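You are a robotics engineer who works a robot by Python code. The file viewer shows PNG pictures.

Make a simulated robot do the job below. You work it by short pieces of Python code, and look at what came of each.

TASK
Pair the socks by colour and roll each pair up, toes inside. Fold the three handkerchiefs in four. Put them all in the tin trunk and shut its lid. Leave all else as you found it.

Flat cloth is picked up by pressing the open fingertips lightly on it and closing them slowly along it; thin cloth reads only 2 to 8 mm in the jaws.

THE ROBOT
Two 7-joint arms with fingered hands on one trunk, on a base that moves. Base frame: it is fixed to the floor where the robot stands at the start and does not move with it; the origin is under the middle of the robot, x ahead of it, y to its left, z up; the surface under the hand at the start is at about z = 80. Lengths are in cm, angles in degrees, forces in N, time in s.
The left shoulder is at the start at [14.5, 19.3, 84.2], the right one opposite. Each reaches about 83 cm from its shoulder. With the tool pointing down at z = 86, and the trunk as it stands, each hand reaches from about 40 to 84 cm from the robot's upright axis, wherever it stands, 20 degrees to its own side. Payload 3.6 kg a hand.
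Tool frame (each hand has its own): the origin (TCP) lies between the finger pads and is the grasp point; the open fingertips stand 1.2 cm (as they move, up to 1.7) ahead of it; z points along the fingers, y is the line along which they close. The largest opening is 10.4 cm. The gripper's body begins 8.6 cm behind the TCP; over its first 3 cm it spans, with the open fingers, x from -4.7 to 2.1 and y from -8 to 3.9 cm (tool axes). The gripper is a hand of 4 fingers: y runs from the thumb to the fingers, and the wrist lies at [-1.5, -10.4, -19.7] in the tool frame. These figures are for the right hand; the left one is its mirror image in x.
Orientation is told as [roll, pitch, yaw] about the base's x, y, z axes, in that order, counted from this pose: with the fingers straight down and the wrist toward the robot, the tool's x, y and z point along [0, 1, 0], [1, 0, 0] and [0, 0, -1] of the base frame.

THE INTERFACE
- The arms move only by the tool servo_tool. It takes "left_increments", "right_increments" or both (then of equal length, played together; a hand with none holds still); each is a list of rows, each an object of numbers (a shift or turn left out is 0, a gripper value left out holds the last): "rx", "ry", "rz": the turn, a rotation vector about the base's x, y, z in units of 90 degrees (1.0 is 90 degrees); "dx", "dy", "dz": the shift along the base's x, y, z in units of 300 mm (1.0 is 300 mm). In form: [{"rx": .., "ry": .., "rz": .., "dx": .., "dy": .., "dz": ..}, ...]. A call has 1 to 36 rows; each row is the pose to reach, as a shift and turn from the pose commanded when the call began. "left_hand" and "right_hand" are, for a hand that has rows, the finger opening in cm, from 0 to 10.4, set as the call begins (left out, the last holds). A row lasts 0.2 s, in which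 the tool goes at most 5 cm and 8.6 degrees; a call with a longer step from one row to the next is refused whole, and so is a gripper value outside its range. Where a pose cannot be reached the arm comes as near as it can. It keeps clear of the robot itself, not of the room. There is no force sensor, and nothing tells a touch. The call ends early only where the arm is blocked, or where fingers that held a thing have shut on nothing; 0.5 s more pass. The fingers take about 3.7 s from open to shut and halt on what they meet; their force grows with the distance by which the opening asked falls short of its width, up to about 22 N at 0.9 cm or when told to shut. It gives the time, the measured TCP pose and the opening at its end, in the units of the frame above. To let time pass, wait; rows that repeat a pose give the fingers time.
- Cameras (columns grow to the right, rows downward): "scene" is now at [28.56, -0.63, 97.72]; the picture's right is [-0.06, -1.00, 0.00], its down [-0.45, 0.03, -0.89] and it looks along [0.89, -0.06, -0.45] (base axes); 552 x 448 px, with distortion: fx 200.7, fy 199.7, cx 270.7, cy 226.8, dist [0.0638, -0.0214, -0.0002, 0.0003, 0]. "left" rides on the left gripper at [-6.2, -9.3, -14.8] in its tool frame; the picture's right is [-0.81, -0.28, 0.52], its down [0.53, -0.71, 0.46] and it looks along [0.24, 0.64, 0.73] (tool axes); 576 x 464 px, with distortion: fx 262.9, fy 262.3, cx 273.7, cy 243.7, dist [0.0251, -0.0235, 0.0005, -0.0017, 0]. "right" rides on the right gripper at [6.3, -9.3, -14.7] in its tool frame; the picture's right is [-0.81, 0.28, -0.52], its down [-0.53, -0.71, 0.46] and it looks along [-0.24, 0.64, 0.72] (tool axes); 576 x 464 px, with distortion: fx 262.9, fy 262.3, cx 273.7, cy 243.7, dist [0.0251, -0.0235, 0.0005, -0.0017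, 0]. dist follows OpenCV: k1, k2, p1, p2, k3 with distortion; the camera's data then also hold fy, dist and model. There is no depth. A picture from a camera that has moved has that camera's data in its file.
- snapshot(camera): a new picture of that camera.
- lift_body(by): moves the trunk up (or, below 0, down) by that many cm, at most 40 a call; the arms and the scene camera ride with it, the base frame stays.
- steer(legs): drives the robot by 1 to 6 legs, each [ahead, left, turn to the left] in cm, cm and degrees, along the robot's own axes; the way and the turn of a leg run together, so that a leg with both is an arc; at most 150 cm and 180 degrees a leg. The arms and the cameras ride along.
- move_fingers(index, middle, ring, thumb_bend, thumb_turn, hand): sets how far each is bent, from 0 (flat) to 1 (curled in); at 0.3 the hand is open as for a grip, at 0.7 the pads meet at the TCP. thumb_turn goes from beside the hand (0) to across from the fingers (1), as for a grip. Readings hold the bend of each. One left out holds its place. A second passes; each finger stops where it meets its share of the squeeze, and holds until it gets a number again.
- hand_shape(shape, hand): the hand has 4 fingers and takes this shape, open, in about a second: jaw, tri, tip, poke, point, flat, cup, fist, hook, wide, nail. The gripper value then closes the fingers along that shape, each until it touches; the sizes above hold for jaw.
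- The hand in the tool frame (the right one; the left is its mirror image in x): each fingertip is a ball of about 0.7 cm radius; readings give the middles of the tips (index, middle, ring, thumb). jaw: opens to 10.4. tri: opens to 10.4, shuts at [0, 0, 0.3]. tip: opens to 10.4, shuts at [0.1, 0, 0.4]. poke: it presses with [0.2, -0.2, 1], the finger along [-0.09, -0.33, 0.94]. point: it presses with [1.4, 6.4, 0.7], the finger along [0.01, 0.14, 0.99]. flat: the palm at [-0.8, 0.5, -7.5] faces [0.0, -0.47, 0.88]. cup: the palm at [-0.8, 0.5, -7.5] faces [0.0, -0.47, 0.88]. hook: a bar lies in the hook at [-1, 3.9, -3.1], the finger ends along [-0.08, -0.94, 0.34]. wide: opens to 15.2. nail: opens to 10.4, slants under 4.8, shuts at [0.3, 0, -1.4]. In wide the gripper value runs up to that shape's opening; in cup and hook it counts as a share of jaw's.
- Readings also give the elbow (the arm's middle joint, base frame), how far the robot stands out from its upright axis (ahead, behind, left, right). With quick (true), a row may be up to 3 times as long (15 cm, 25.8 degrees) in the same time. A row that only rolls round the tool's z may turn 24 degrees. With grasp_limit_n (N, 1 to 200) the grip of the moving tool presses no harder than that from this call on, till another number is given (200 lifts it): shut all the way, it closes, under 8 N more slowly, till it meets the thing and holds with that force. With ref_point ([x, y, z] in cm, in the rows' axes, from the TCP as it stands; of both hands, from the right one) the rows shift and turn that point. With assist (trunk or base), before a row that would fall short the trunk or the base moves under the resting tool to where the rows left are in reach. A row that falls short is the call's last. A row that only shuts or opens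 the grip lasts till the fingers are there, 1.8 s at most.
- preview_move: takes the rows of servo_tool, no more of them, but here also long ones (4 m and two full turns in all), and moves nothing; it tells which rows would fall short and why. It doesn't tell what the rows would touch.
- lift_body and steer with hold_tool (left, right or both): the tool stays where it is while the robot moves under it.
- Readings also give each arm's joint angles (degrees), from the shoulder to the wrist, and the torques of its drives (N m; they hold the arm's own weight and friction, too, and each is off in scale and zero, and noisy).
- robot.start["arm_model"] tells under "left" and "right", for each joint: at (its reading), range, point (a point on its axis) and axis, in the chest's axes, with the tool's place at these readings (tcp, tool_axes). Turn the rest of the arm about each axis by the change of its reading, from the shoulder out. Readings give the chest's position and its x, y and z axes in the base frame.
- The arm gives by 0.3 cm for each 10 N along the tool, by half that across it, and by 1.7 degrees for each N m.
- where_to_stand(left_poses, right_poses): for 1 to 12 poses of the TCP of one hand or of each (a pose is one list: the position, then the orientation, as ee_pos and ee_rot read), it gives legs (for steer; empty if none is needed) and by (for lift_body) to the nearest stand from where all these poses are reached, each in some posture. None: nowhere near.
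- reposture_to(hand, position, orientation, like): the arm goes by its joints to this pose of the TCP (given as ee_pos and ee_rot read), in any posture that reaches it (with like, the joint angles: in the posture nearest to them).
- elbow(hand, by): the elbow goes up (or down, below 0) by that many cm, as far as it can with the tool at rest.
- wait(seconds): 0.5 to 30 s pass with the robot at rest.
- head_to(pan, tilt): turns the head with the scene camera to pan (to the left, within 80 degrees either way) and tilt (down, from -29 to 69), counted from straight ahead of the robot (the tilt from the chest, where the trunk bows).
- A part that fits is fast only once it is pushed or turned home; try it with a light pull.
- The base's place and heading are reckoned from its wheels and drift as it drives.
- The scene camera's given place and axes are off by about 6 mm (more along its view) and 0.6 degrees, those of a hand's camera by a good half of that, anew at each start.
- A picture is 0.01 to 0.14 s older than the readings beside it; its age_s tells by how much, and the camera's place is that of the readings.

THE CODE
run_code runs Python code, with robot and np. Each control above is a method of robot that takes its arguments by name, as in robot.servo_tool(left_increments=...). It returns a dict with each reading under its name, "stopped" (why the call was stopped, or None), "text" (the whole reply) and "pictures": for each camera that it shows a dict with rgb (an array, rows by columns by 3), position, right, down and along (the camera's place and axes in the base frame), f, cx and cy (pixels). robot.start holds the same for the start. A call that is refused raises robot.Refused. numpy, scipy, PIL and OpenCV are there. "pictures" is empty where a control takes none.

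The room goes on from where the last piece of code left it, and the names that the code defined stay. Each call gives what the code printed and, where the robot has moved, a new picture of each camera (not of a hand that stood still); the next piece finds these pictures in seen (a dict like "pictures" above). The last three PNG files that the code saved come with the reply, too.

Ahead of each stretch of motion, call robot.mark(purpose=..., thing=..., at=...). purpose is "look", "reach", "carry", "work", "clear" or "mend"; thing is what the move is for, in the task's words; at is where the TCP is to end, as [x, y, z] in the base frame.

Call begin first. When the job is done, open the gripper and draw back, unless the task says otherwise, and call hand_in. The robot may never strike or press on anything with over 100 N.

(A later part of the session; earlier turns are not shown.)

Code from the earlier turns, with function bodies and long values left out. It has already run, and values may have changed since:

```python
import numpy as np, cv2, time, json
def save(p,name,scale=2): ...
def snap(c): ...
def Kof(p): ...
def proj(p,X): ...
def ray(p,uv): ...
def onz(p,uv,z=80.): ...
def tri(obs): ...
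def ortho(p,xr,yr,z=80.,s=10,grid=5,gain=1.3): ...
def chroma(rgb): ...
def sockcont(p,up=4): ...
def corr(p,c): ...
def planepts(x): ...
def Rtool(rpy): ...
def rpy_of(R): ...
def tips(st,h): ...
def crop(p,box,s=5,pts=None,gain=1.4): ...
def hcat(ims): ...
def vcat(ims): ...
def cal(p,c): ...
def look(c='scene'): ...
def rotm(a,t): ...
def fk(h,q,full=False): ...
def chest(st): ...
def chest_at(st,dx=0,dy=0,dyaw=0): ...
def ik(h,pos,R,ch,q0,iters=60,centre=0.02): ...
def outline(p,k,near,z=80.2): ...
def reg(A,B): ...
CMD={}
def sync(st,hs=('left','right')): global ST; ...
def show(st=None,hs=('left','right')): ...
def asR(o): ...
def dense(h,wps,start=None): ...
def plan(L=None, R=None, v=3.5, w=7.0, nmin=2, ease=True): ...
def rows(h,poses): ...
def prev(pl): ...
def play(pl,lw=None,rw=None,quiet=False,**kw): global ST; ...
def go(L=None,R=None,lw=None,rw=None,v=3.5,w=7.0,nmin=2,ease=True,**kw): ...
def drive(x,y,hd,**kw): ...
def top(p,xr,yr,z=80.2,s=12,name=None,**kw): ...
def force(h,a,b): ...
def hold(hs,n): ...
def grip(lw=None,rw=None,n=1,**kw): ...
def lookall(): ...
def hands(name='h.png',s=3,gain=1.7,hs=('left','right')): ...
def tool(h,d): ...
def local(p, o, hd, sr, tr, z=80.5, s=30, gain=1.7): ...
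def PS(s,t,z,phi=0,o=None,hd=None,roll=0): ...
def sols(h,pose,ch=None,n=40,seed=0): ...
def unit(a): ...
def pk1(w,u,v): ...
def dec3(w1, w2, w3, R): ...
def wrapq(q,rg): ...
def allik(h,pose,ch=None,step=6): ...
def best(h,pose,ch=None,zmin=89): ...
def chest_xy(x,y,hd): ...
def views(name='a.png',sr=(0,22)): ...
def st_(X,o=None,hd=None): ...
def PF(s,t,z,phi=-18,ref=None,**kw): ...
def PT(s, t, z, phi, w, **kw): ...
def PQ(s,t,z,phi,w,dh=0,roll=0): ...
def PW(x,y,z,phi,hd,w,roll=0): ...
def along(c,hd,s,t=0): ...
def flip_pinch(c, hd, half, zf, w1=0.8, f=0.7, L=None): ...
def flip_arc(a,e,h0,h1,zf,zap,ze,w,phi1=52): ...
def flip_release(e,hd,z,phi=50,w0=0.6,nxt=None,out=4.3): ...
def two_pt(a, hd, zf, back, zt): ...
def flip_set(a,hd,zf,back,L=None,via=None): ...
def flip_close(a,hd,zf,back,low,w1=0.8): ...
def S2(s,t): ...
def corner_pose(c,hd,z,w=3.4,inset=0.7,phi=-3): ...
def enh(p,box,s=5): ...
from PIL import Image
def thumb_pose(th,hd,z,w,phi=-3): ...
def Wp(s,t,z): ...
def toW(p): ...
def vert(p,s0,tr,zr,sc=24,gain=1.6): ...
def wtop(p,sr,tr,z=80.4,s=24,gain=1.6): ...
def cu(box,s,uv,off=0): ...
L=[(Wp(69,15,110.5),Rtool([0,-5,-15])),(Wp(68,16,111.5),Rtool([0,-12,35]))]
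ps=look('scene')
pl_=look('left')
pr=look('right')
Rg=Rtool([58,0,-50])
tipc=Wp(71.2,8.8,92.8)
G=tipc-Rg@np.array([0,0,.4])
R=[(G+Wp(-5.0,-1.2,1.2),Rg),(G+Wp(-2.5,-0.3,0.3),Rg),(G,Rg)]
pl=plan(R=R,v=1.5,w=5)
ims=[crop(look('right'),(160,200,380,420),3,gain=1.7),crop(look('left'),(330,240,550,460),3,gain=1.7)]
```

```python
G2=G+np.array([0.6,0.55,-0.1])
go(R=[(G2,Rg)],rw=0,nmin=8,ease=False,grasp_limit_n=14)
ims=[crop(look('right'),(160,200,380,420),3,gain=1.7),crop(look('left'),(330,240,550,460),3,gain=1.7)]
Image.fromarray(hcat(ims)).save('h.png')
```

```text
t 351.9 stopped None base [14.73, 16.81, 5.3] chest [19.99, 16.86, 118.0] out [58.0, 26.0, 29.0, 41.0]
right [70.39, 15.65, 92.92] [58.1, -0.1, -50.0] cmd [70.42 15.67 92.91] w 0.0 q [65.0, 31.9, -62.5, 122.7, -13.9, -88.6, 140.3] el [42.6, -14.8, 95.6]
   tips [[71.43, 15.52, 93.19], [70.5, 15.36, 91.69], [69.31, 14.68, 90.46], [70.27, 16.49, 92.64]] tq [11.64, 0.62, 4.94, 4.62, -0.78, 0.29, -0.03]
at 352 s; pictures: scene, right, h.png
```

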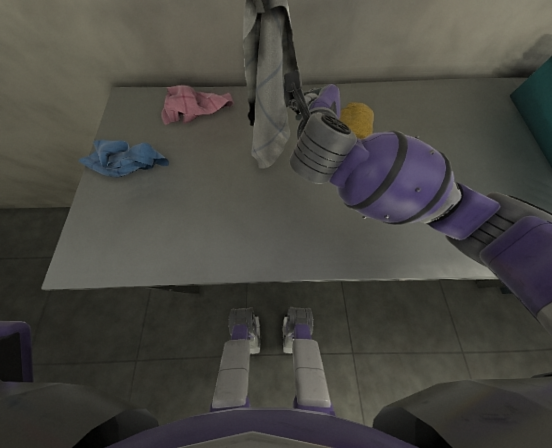

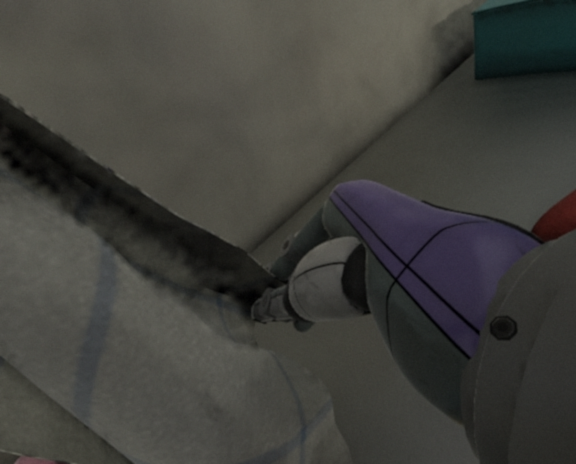

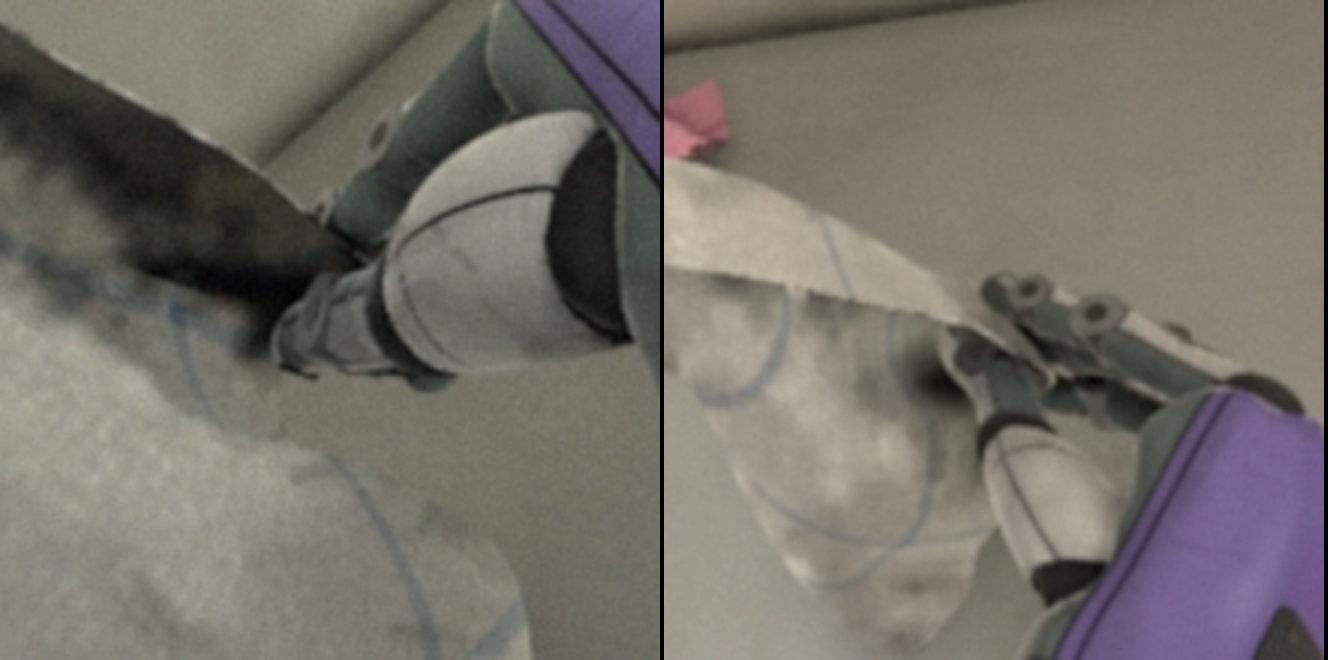

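```python
ch=chest_xy(14.73,16.82,5.3)
for s,z,ph in [(55,105.5,0),(55,105.5,-15),(55,105.5,15),(58,105.5,0),(58,105.5,-15),(67,92,0),(57,81.5,0),(57,81.5,25)]:
    bl_=best('left',(Wp(s,15,z),Rtool([0,ph,5.3])),ch);br_=best('right',(Wp(s,-4,z),Rtool([0,ph,5.3])),ch)
    print(s,z,ph,[None if b is None else (b[0].round(0).tolist(),b[1].round(0).tolist(),round(b[2])) for b in(bl_,br_)])
```

```text
55 105.5 0 [([141.0, 25.0, -92.0, 134.0, 76.0, -93.0, 109.0], [46.0, 49.0, 129.0], 22), None]
55 105.5 -15 [([154.0, 18.0, -105.0, 143.0, 65.0, -91.0, 127.0], [45.0, 45.0, 134.0], 16), None]
55 105.5 15 [([137.0, 26.0, -89.0, 123.0, 88.0, -91.0, 97.0], [46.0, 50.0, 127.0], 24), ([-31.0, 115.0, 78.0, 134.0, 91.0, -85.0, 69.0], [40.0, -28.0, 125.0], 30)]
58 105.5 0 [([138.0, 26.0, -92.0, 129.0, 73.0, -92.0, 103.0], [46.0, 50.0, 127.0], 23), ([-30.0, 113.0, 75.0, 141.0, 74.0, -79.0, 75.0], [39.0, -29.0, 124.0], 34)]
58 105.5 -15 [([150.0, 21.0, -105.0, 139.0, 61.0, -90.0, 120.0], [45.0, 47.0, 133.0], 20), None]
67 92 0 [([126.0, 23.0, -109.0, 113.0, 52.0, -75.0, 99.0], [49.0, 49.0, 120.0], 38), ([108.0, 60.0, -88.0, 123.0, 47.0, -71.0, 70.0], [44.0, -26.0, 114.0], 44)]
57 81.5 0 [([106.0, 22.0, -112.0, 124.0, 30.0, -88.0, 113.0], [48.0, 48.0, 110.0], 27), ([82.0, 66.0, -88.0, 135.0, 20.0, -71.0, 82.0], [39.0, -28.0, 108.0], 44)]
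57 81.5 25 [([109.0, 24.0, -105.0, 110.0, 63.0, -76.0, 92.0], [48.0, 49.0, 112.0], 39), ([104.0, 58.0, -100.0, 120.0, 61.0, -70.0, 68.0], [44.0, -25.0, 112.0], 45)]
at 352 s; pictures: none, as the robot has not moved
```

```python
robot.mark(purpose='work',thing='white handkerchief',at=Wp(56,-4,106).tolist())
b=Wp(7.2,15.4,0);drive(b[0],b[1],5.3)
print(toW(CMD['left'][0]),toW(CMD['right'][0]))
RL=Rtool([0,0,8]);RR=Rtool([0,0,5.3])
L=[(Wp(58.5,15.3,109),Rtool([0,-6,22])),(Wp(57,14.5,105),RL)]
R=[(Wp(60,1.5,98),Rtool([30,0,-22])),(Wp(57,-4,106.5),RR)]
pl=plan(L=L,R=R,v=2.2,w=6)
print([round(float(np.linalg.norm(a[0]-b_[0])),1) for a,b_ in zip(pl['left'],pl['right'])])
if prev(pl): play(pl)
Image.fromarray(crop(look('scene'),(180,0,400,220),4.5,gain=1.6)).save('s.png')
Image.fromarray(hcat([crop(look(c),(100,100,476,464),1.8,gain=1.5) for c in('left','right')])).save('b.png')
```

```text
t 353.8 stopped None base [5.92, 15.6, 5.4] chest [11.2, 16.1, 118.01] out [58.0, 26.0, 29.0, 41.0]
left [57.46, 21.48, 111.52] [0.0, -12.0, 34.9] cmd [ 57.46  21.48 111.52] w 0.0 q [140.6, 14.3, -92.8, 104.7, 67.6, -109.6, 112.1] el [39.3, 42.9, 128.9]
   tips [[58.35, 21.26, 111.13], [56.75, 22.59, 111.09], [55.73, 23.69, 111.45], [57.09, 21.2, 111.08]] tq [11.78, 1.77, 6.24, -1.74, -1.03, -0.33, 0.05]
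right [61.67, 14.88, 92.94] [58.1, -0.1, -50.0] cmd [61.67 14.88 92.94] w 0.0 q [65.0, 31.9, -62.4, 122.6, -13.9, -88.4, 140.3] el [33.9, -15.5, 95.6]
   tips [[62.79, 14.87, 93.41], [61.49, 14.6, 91.69], [60.45, 14.02, 90.59], [61.8, 15.35, 92.83]] tq [11.47, 0.49, 4.81, 4.55, -0.79, 0.2, -0.04]
[ 59.19846138  16.08055256 111.52      ] [62.78081648  9.11988938 92.94      ]
[20.0, 19.8, 19.4, 19.0, 18.6, 18.3, 18.0, 17.7, 17.5, 17.3, 17.3, 17.4, 17.6, 18.0, 18.3, 18.6]
16 rows: every row is in reach
left fingertips at the last pose, as now bent (base frame): [[56.1, 19.1, 104.5], [55.3, 21.0, 104.5], [55.0, 22.5, 105.0], [54.9, 19.6, 104.7]]
right fingertips at the last pose, as now bent (base frame): [[57.8, 2.3, 106.0], [57.4, 0.1, 106.1], [57.4, -1.5, 106.5], [57.0, 1.4, 106.1]]
t 357.4 stopped None base [5.89, 15.59, 5.4] chest [11.25, 16.11, 117.94] out [54.0, 26.0, 35.0, 51.0]
left [55.45, 19.67, 104.97] [0.1, 0.2, 8.0] cmd [ 55.42  19.7  105.  ] w 0.0 q [137.6, 23.6, -96.6, 113.1, 70.2, -85.9, 93.6] el [38.4, 47.8, 126.7]
   tips [[56.05, 19.06, 104.46], [55.23, 20.97, 104.54], [54.89, 22.42, 104.94], [54.91, 19.57, 104.64]] tq [11.03, 0.85, 6.64, -1.07, -0.97, -0.05, -0.01]
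right [57.13, 1.33, 106.47] [0.2, 0.1, 5.2] cmd [ 57.13   1.28 106.5 ] w 0.0 q [103.8, 54.9, -53.8, 123.8, 63.0, -97.3, 58.1] el [36.6, -25.2, 113.8]
   tips [[57.84, 2.33, 105.88], [57.27, 0.15, 106.09], [57.25, -1.45, 106.48], [57.26, 1.44, 106.12]] tq [12.99, 0.49, 6.1, -0.29, -0.35, 0.27, -0.07]
at 358 s; pictures: scene, right, left, s.png, b.png
```

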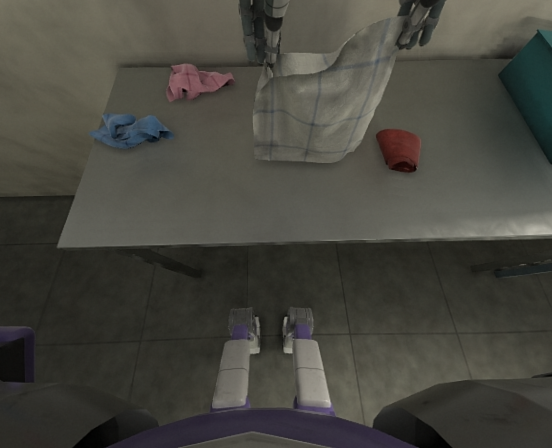

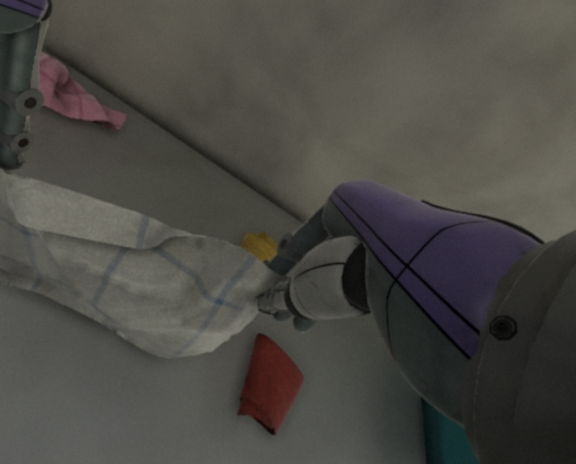

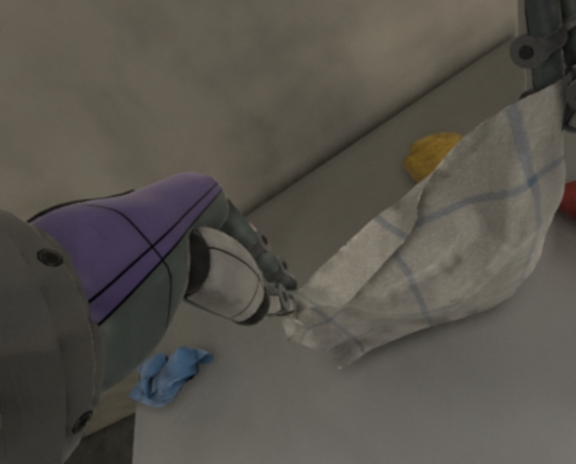

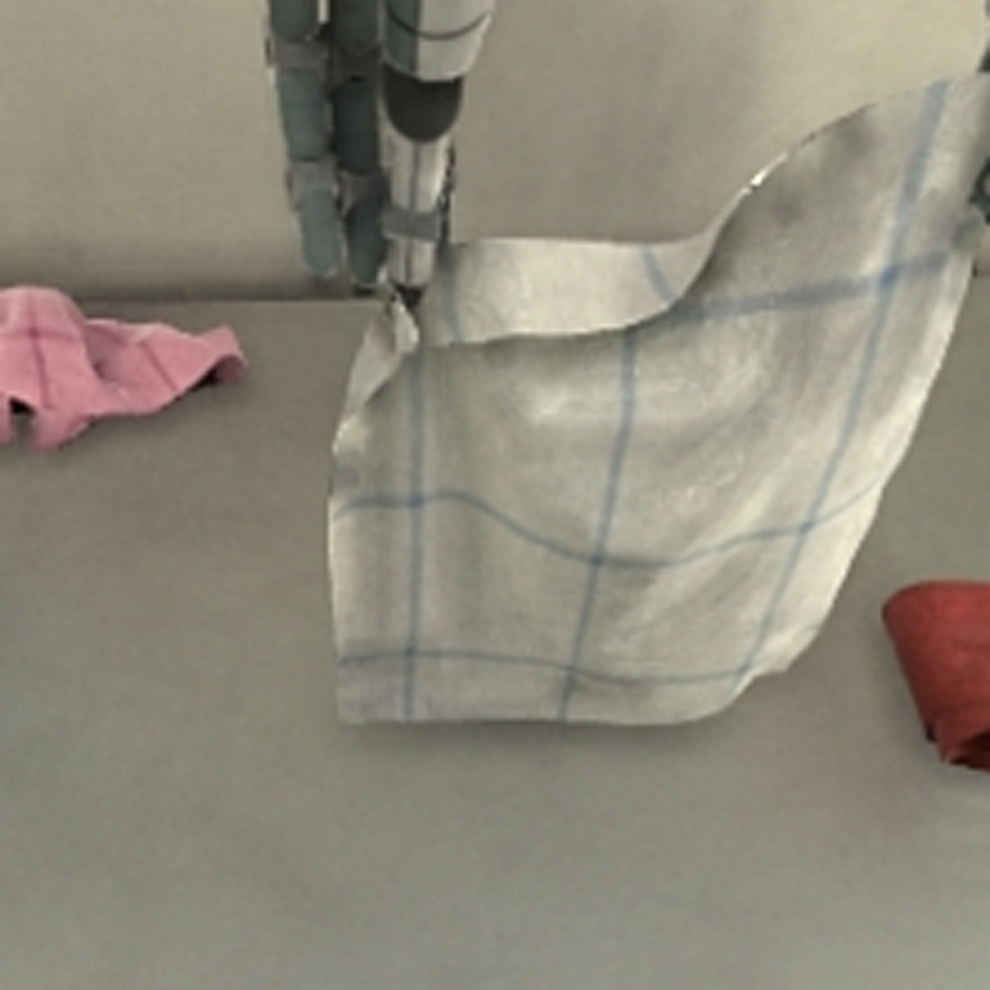

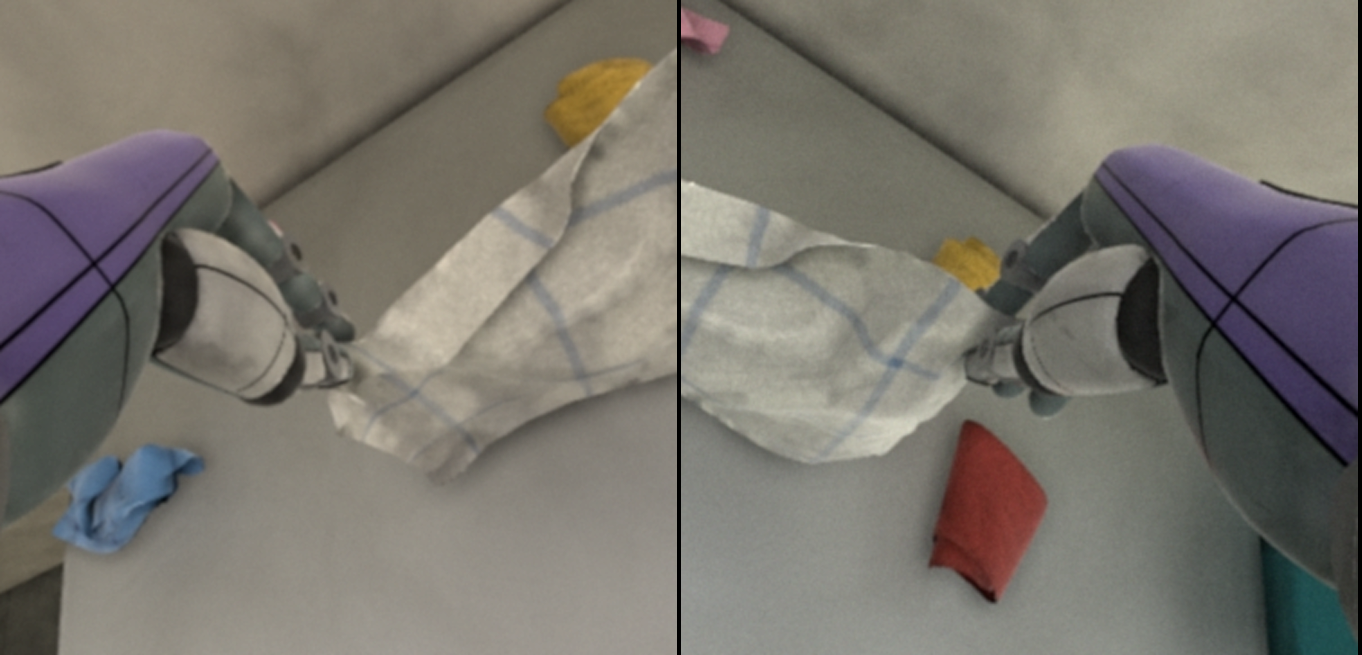

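```python
TL,TR=16.6,-2.6
path=[(57,104),(60.5,100.5),(65.5,96),(69,92.5)]
RL=Rtool([0,12,6]);RR=Rtool([0,6,5.3])
f=[.45,.8,1,1]
L=[(Wp(s,14.5+(TL-14.5)*k,z-0.5),RL) for (s,z),k in zip(path,f)];R=[(Wp(s,-4.4+(TR+4.4)*k,z+1.0),RR) for (s,z),k in zip(path,f)]
pl=plan(L=L,R=R,v=1.8)
if prev(pl):
    robot.mark(purpose='work',thing='white handkerchief',at=L[-1][0].tolist())
    play(pl)
Image.fromarray(crop(look('scene'),(200,50,400,200),5,gain=1.6)).save('s.png')
Image.fromarray(hcat([crop(look(c),b,1.8,gain=1.5) for c,b in(('left',(200,100,576,464)),('right',(0,100,376,464)))])).save('b.png')
Image.fromarray(wtop(look('scene'),(48,78),(-12,28),s=24)).save('a.png')
```

```text
14 rows: every row is in reach
left fingertips at the last pose, as now bent (base frame): [[67.7, 22.2, 91.4], [67.0, 24.2, 91.5], [66.8, 25.7, 92.0], [66.6, 22.8, 91.8]]
right fingertips at the last pose, as now bent (base frame): [[69.7, 4.8, 92.8], [69.1, 2.6, 93.1], [69.2, 1.0, 93.5], [69.2, 3.9, 93.1]]
t 362.6 stopped None base [5.89, 15.59, 5.4] chest [11.26, 16.1, 117.96] out [68.0, 26.0, 33.0, 45.0]
left [67.23, 22.93, 91.93] [0.2, 11.9, 6.1] cmd [67.17 22.9  92.  ] w 0.0 q [120.3, 16.8, -100.8, 75.0, 72.0, -68.8, 64.5] el [41.2, 44.5, 117.7]
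   tips [[67.69, 22.29, 91.32], [66.96, 24.23, 91.52], [66.76, 25.7, 91.94], [66.63, 22.85, 91.72]] tq [15.03, 0.63, 6.81, -0.78, -0.66, 0.13, -0.03]
right [69.04, 3.8, 93.41] [-0.1, 6.0, 5.1] cmd [68.95  3.78 93.5 ] w 0.0 q [96.5, 39.6, -63.3, 90.5, 51.4, -80.2, 44.9] el [40.7, -18.5, 108.8]
   tips [[69.69, 4.79, 92.74], [69.19, 2.67, 92.98], [69.16, 1.02, 93.45], [69.13, 3.91, 93.05]] tq [16.8, 1.01, 6.56, 2.68, -0.37, 0.47, 0.04]
at 363 s; pictures: scene, right, left, s.png, b.png, a.png
```

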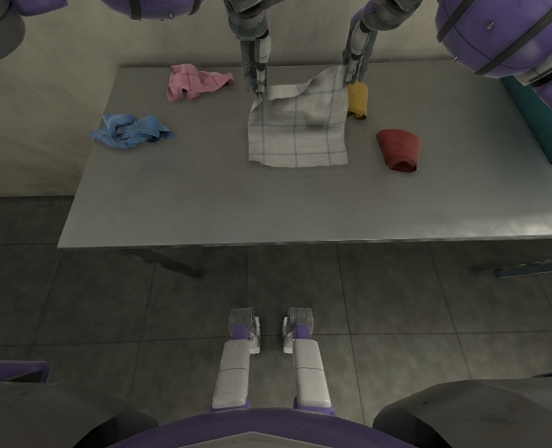

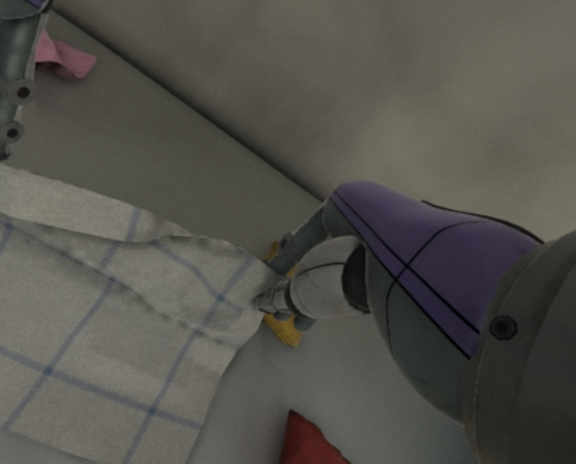

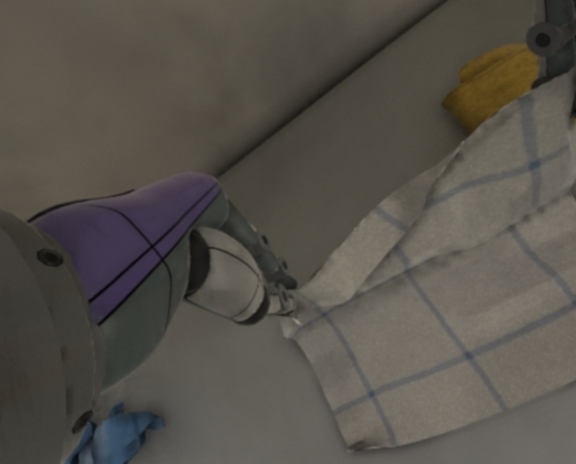

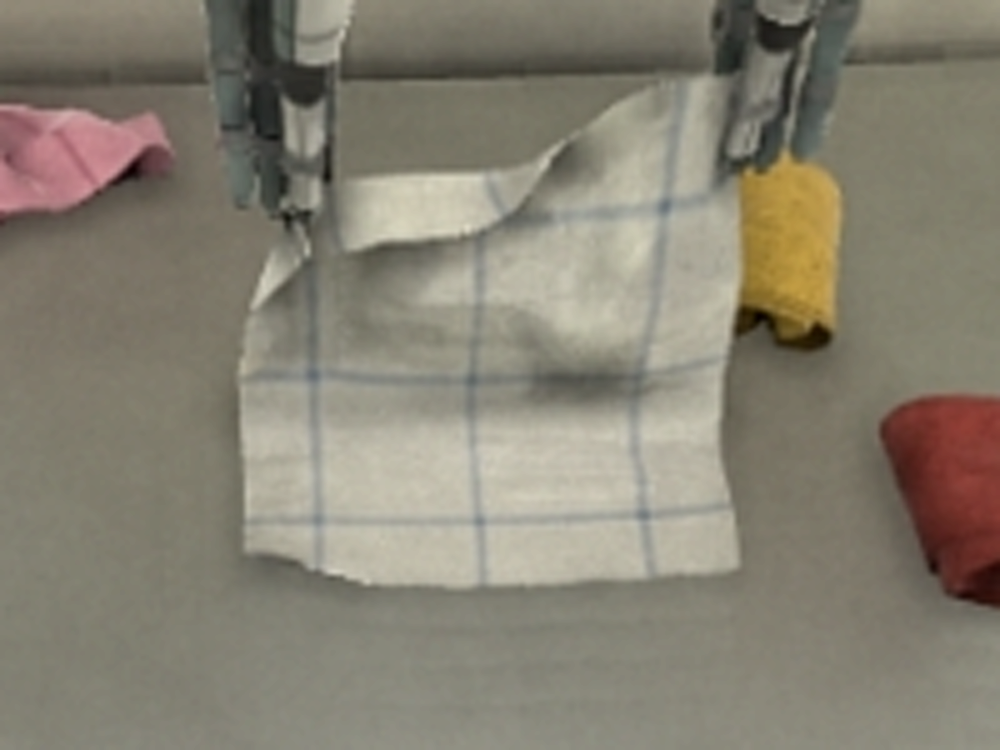

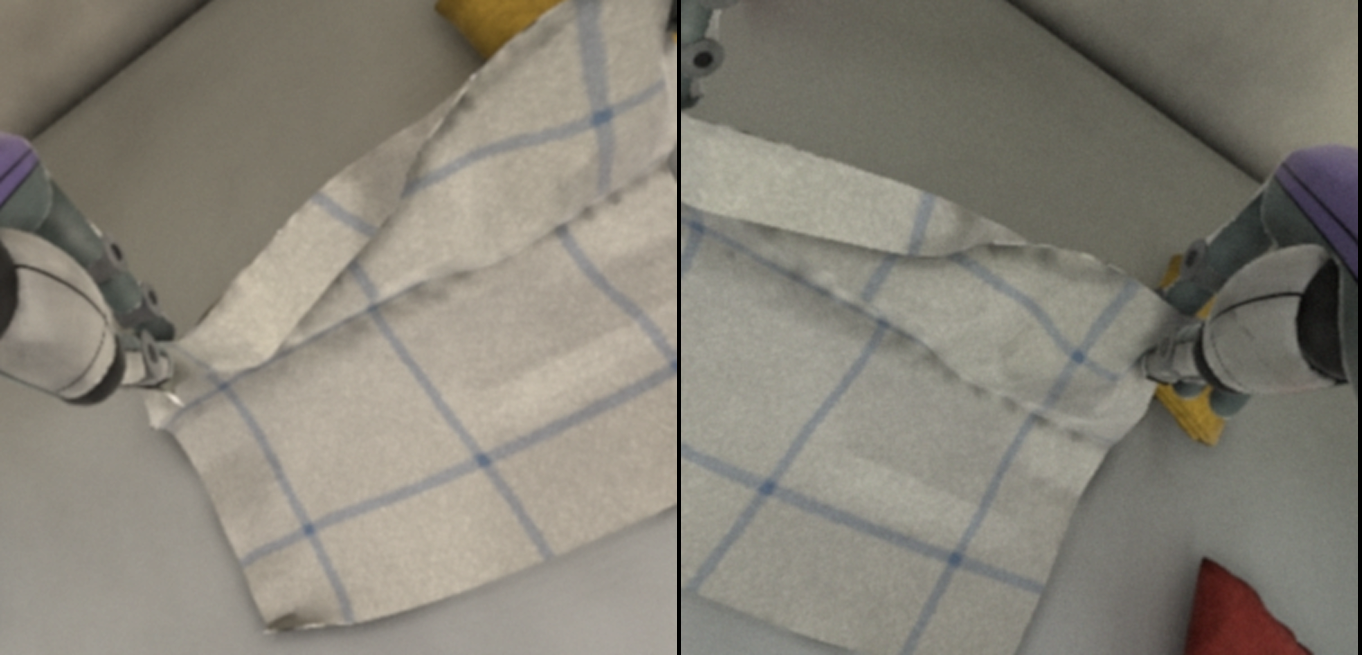

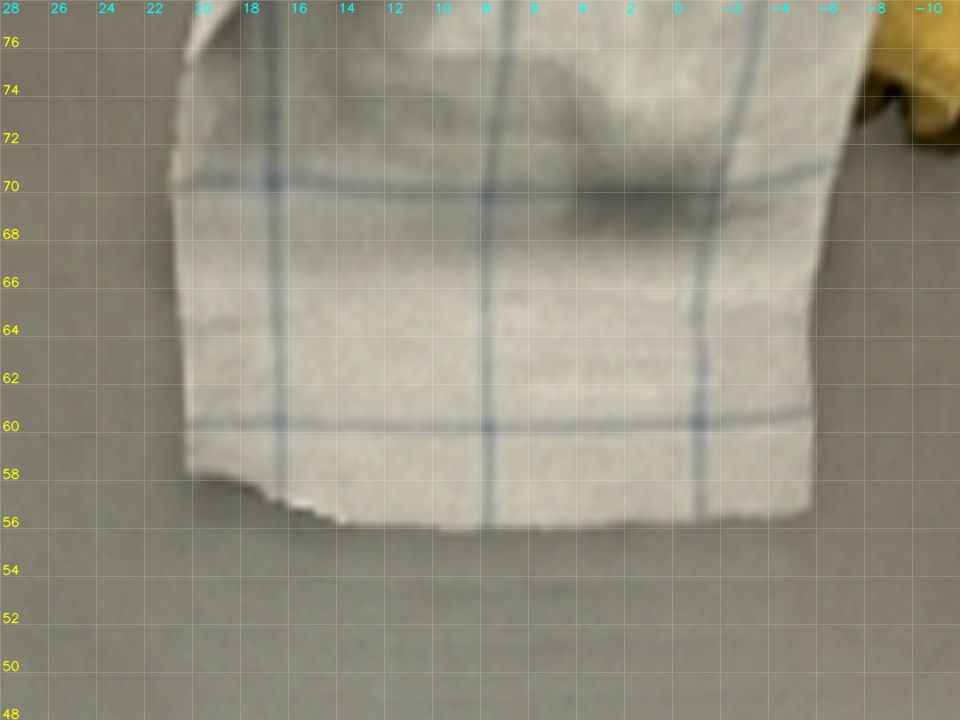

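```python
RL=Rtool([0,28,6]);RR=Rtool([0,22,5.3])
L=[(Wp(65,16.8,90),Rtool([0,17,6])),(Wp(60.5,17,86.8),Rtool([0,24,6])),(Wp(58.3,17,84.6),RL)]
R=[(Wp(64.5,-2.9,91.2),Rtool([0,11,5.3])),(Wp(60,-3.1,87.3),Rtool([0,18,5.3])),(Wp(57.5,-3.2,84.6),RR)]
pl=plan(L=L,R=R,v=1.6)
if prev(pl):
    robot.mark(purpose='work',thing='white handkerchief',at=L[-1][0].tolist())
    play(pl)
Image.fromarray(crop(look('scene'),(220,90,380,200),6,gain=1.6)).save('s.png')
Image.fromarray(hcat([crop(look(c),b,1.8,gain=1.5) for c,b in(('left',(200,100,576,464)),('right',(0,100,376,464)))])).save('b.png')
```

```text
12 rows: every row is in reach
left fingertips at the last pose, as now bent (base frame): [[56.8, 21.6, 83.9], [56.2, 23.6, 84.1], [56.2, 25.1, 84.6], [55.9, 22.2, 84.6]]
right fingertips at the last pose, as now bent (base frame): [[58.0, 3.1, 83.7], [57.7, 0.9, 84.2], [57.8, -0.7, 84.6], [57.7, 2.2, 84.2]]
t 365.5 stopped None base [5.89, 15.59, 5.4] chest [11.23, 16.09, 118.07] out [59.0, 26.0, 35.0, 48.0]
left [56.54, 22.36, 84.6] [0.0, 27.9, 6.1] cmd [56.48 22.31 84.6 ] w 0.0 q [113.3, 21.3, -102.3, 86.5, 77.7, -72.5, 69.4] el [40.3, 46.8, 114.1]
   tips [[56.85, 21.74, 83.84], [56.16, 23.65, 84.24], [56.07, 25.13, 84.64], [55.91, 22.27, 84.57]] tq [13.75, 0.12, 6.86, -0.21, -0.17, -0.01, -0.05]
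right [57.56, 2.17, 84.56] [0.1, 21.8, 5.3] cmd [57.55  2.12 84.6 ] w 0.0 q [85.8, 46.8, -66.0, 102.8, 57.3, -84.3, 50.7] el [36.9, -21.9, 105.7]
   tips [[58.0, 3.15, 83.72], [57.59, 1.03, 84.13], [57.7, -0.61, 84.62], [57.62, 2.3, 84.24]] tq [15.01, 2.51, 6.54, 2.27, -0.12, 0.17, -0.06]
at 365 s; pictures: scene, right, left, s.png, b.png
```

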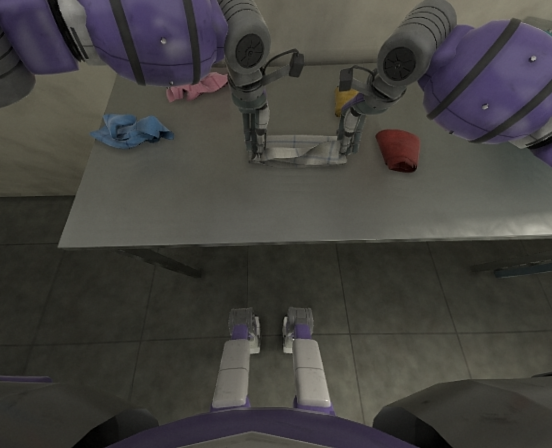

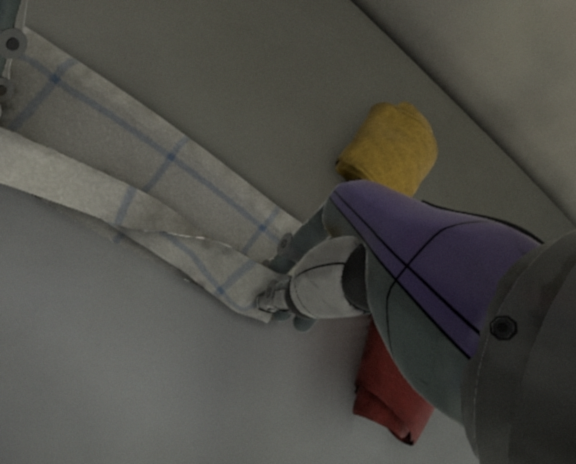

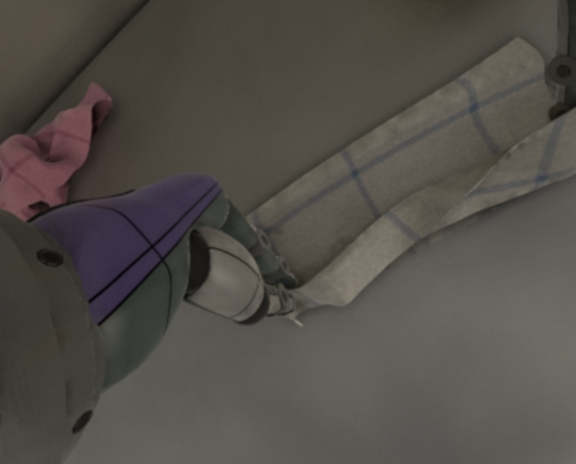

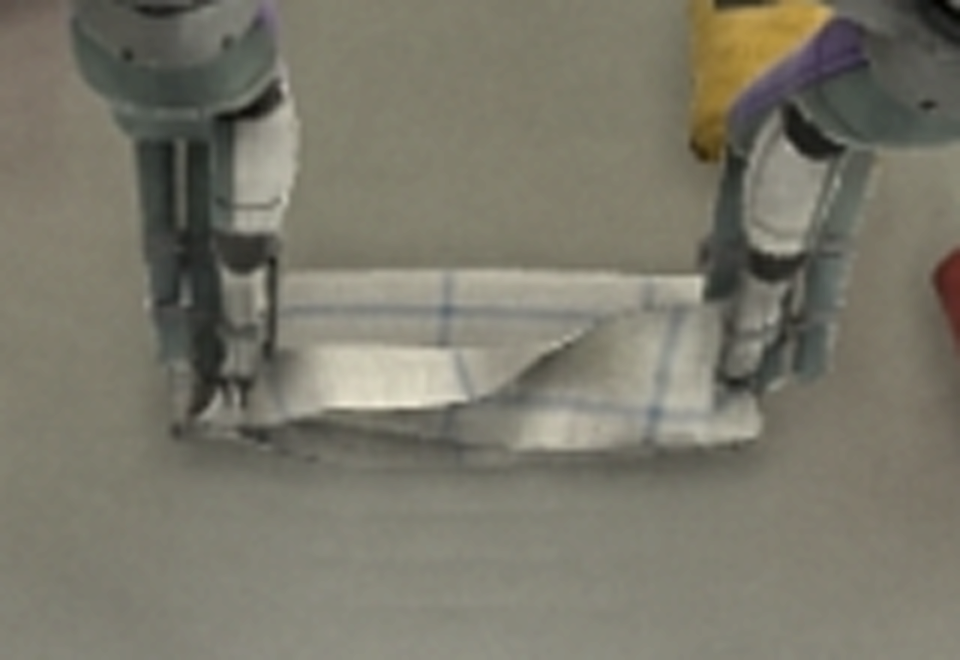

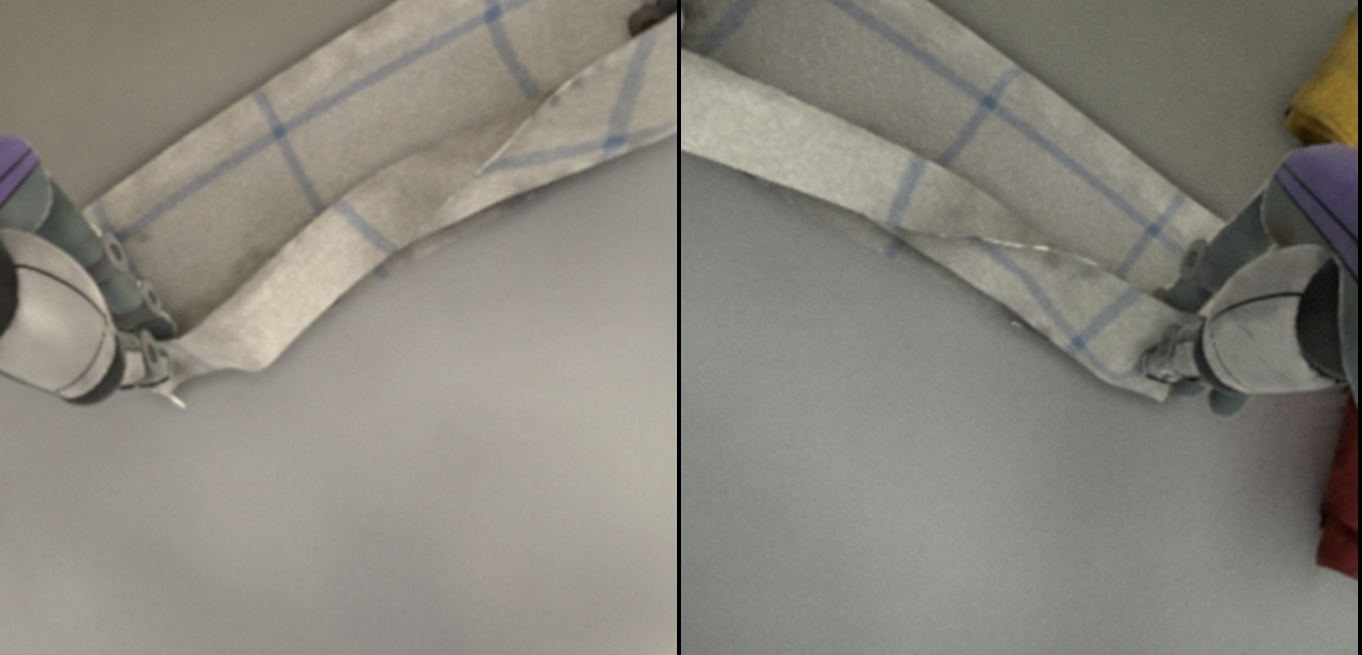

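```python
L=[(Wp(59.0,17.1,83.6),Rtool([0,20,6])),(Wp(59.9,17.2,81.9),Rtool([0,5,6]))]
R=[(Wp(58.0,-3.3,84.0),Rtool([0,-4,5.3])),(Wp(58.3,-3.3,82.6),Rtool([0,-28,5.3]))]
pl=plan(L=L,R=R,v=1.0,w=6)
if prev(pl): play(pl)
Image.fromarray(crop(look('scene'),(220,90,380,200),6,gain=1.6)).save('s.png')
Image.fromarray(hcat([crop(look(c),b,1.8,gain=1.5) for c,b in(('left',(200,100,576,464)),('right',(0,100,376,464)))])).save('b.png')
Image.fromarray(wtop(look('scene'),(50,76),(-12,28),z=80.8,s=24)).save('a.png')
```

```text
11 rows: every row is in reach
left fingertips at the last pose, as now bent (base frame): [[58.7, 22.0, 81.3], [57.9, 24.0, 81.4], [57.7, 25.4, 81.9], [57.5, 22.6, 81.6]]
right fingertips at the last pose, as now bent (base frame): [[59.3, 3.1, 82.4], [58.8, 0.9, 82.3], [58.6, -0.7, 82.5], [58.7, 2.2, 82.5]]
t 368.8 stopped None base [5.89, 15.59, 5.4] chest [11.23, 16.09, 117.99] out [58.0, 26.0, 36.0, 51.0]
left [58.08, 22.62, 81.94] [0.0, 5.2, 6.0] cmd [58.06 22.66 81.9 ] w 0.0 q [111.9, 24.2, -109.5, 101.3, 45.7, -68.1, 93.3] el [39.5, 48.3, 113.0]
   tips [[58.66, 22.03, 81.33], [57.86, 23.92, 81.52], [57.62, 25.39, 81.92], [57.51, 22.54, 81.66]] tq [11.55, -0.14, 6.29, 0.18, -0.49, -0.09, 0.01]
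right [58.46, 2.09, 82.54] [-0.2, -27.9, 5.5] cmd [58.36  2.1  82.6 ] w 0.0 q [60.7, 57.4, -70.5, 123.3, -17.2, -62.5, 87.1] el [28.1, -26.6, 101.5]
   tips [[59.3, 3.04, 82.51], [58.77, 0.93, 82.16], [58.6, -0.69, 82.51], [58.77, 2.12, 82.32]] tq [9.95, 4.65, 5.45, 3.71, -0.66, -0.1, -0.02]
at 369 s; pictures: scene, right, left, s.png, b.png, a.png
```

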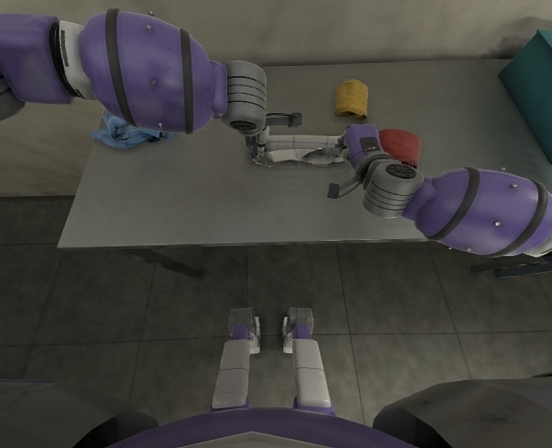

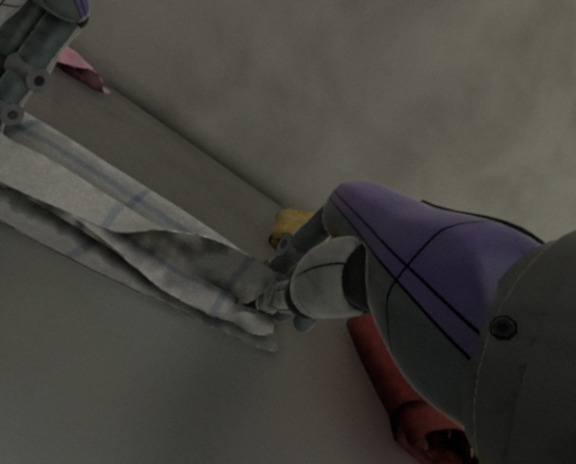

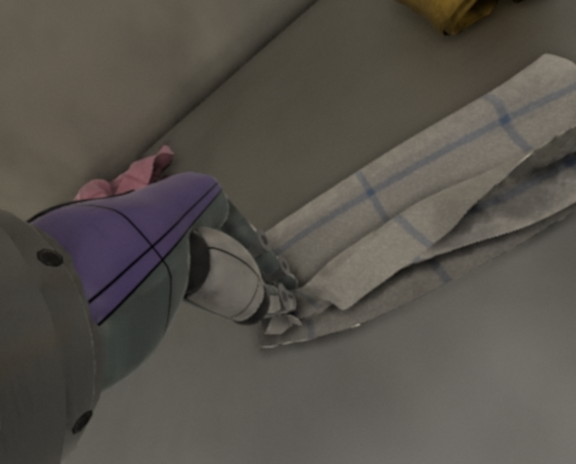

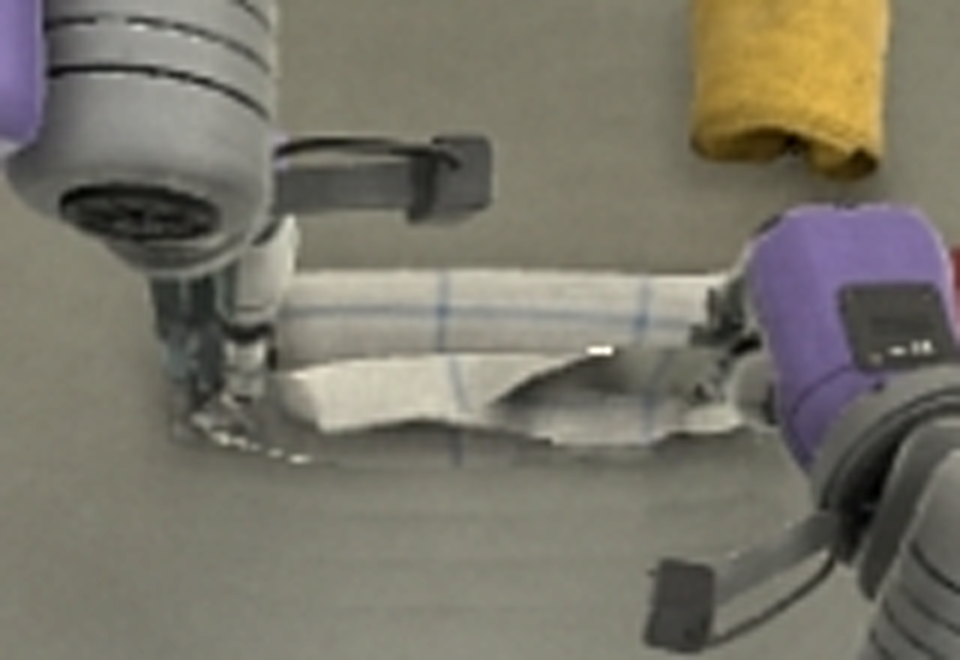

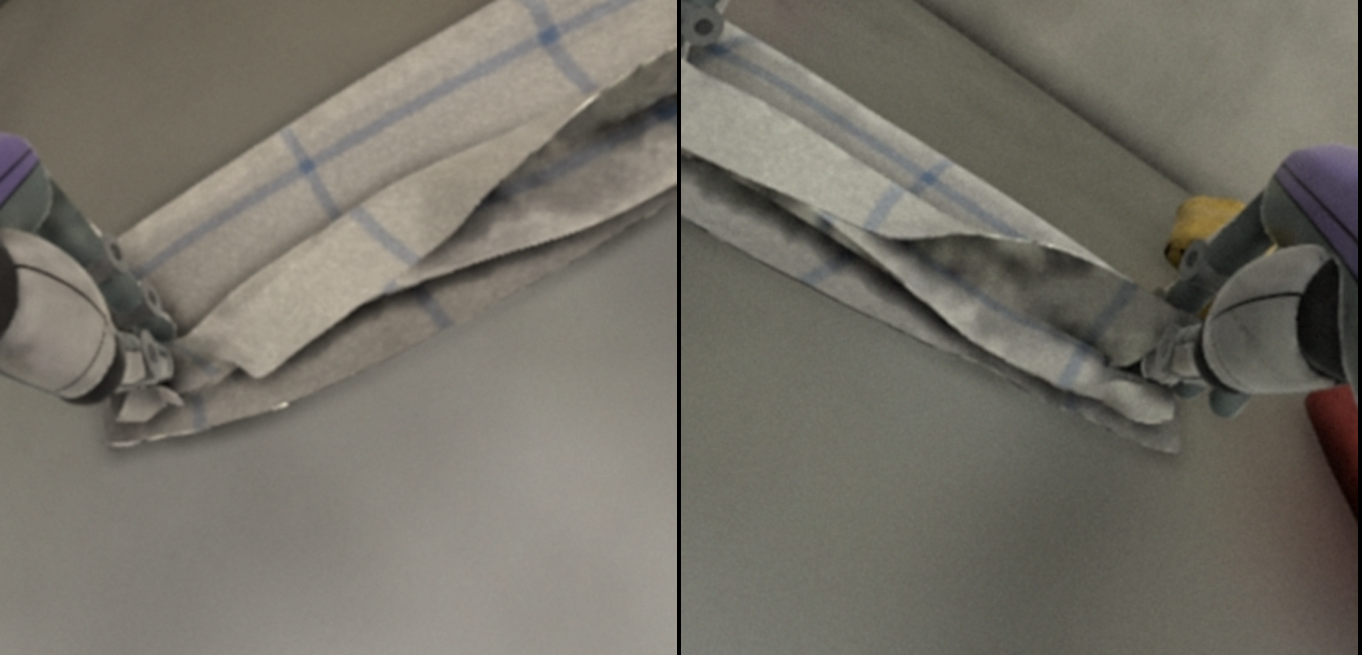

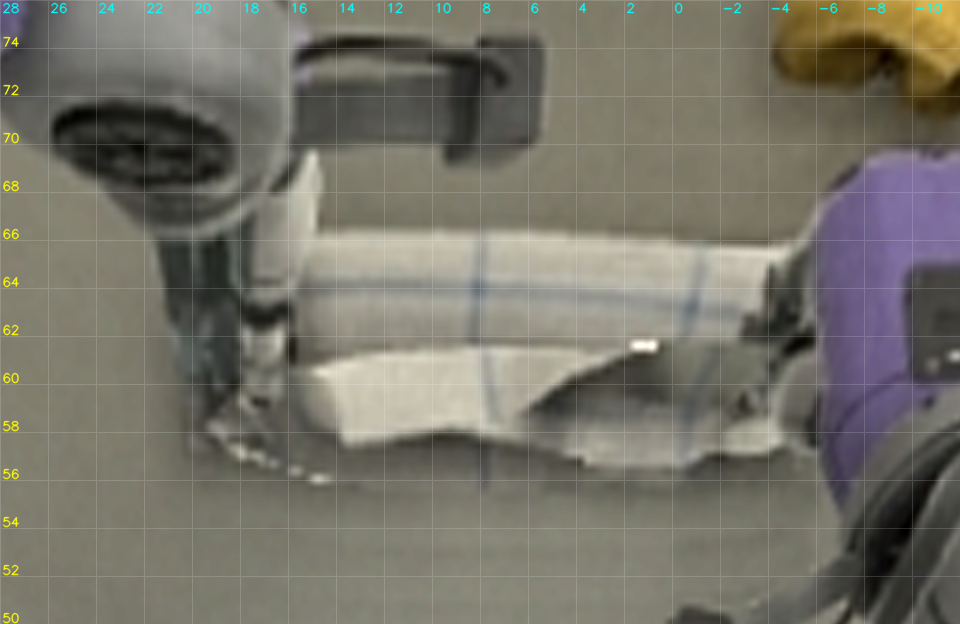

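```python
L=[(Wp(63.5,17.1,87),Rtool([0,10,6])),(Wp(71.5,17.0,92),Rtool([0,12,6])),(Wp(72,17.0,89.5),Rtool([0,18,6])),(Wp(66,17.0,86),Rtool([0,26,6])),(Wp(62.8,17.1,83.6),Rtool([0,28,6]))]
R=[(Wp(62.5,-3.2,87.5),Rtool([0,-18,5.3])),(Wp(71,-2.8,92.6),Rtool([0,-10,5.3])),(Wp(71.3,-2.6,90.2),Rtool([0,-10,5.3])),(Wp(65.5,-3.0,86.2),Rtool([0,-16,5.3])),(Wp(62.2,-3.2,83.8),Rtool([0,-24,5.3]))]
pl=plan(L=L,R=R,v=1.8,w=6)
if prev(pl):
    robot.mark(purpose='mend',thing='white handkerchief',at=L[-1][0].tolist())
    play(pl)
Image.fromarray(crop(look('scene'),(220,90,380,200),6,gain=1.6)).save('s.png')
Image.fromarray(hcat([crop(look(c),b,1.8,gain=1.5) for c,b in(('left',(200,100,576,464)),('right',(0,100,376,464)))])).save('b.png')
Image.fromarray(wtop(look('left'),(50,76),(-12,28),z=80.8,s=24)).save('a.png')
```

```text
19 rows: every row is in reach
left fingertips at the last pose, as now bent (base frame): [[61.4, 22.2, 82.8], [60.7, 24.1, 83.1], [60.6, 25.6, 83.6], [60.4, 22.8, 83.6]]
right fingertips at the last pose, as now bent (base frame): [[63.1, 3.6, 83.6], [62.6, 1.4, 83.4], [62.5, -0.2, 83.7], [62.5, 2.6, 83.5]]
t 373.0 stopped None base [5.89, 15.59, 5.4] chest [11.24, 16.1, 117.99] out [63.0, 26.0, 32.0, 50.0]
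left [60.95, 22.81, 83.57] [0.0, 27.9, 5.9] cmd [60.95 22.83 83.6 ] w 0.0 q [111.8, 16.3, -101.6, 72.0, 80.3, -70.8, 59.5] el [41.1, 44.2, 113.2]
   tips [[61.26, 22.19, 82.81], [60.68, 24.14, 83.12], [60.49, 25.58, 83.61], [60.37, 22.76, 83.55]] tq [13.78, 1.09, 6.55, -0.2, -0.28, 0.0, 0.02]
right [62.29, 2.58, 83.78] [0.0, -23.9, 5.4] cmd [62.23  2.56 83.8 ] w 0.0 q [67.6, 54.4, -68.5, 117.9, -3.8, -60.8, 79.5] el [30.7, -25.3, 102.0]
   tips [[63.12, 3.53, 83.68], [62.57, 1.42, 83.39], [62.43, -0.2, 83.75], [62.49, 2.73, 83.56]] tq [11.44, 4.53, 6.2, 4.07, -0.58, 0.09, 0.0]
at 373 s; pictures: scene, right, left, s.png, b.png, a.png
```

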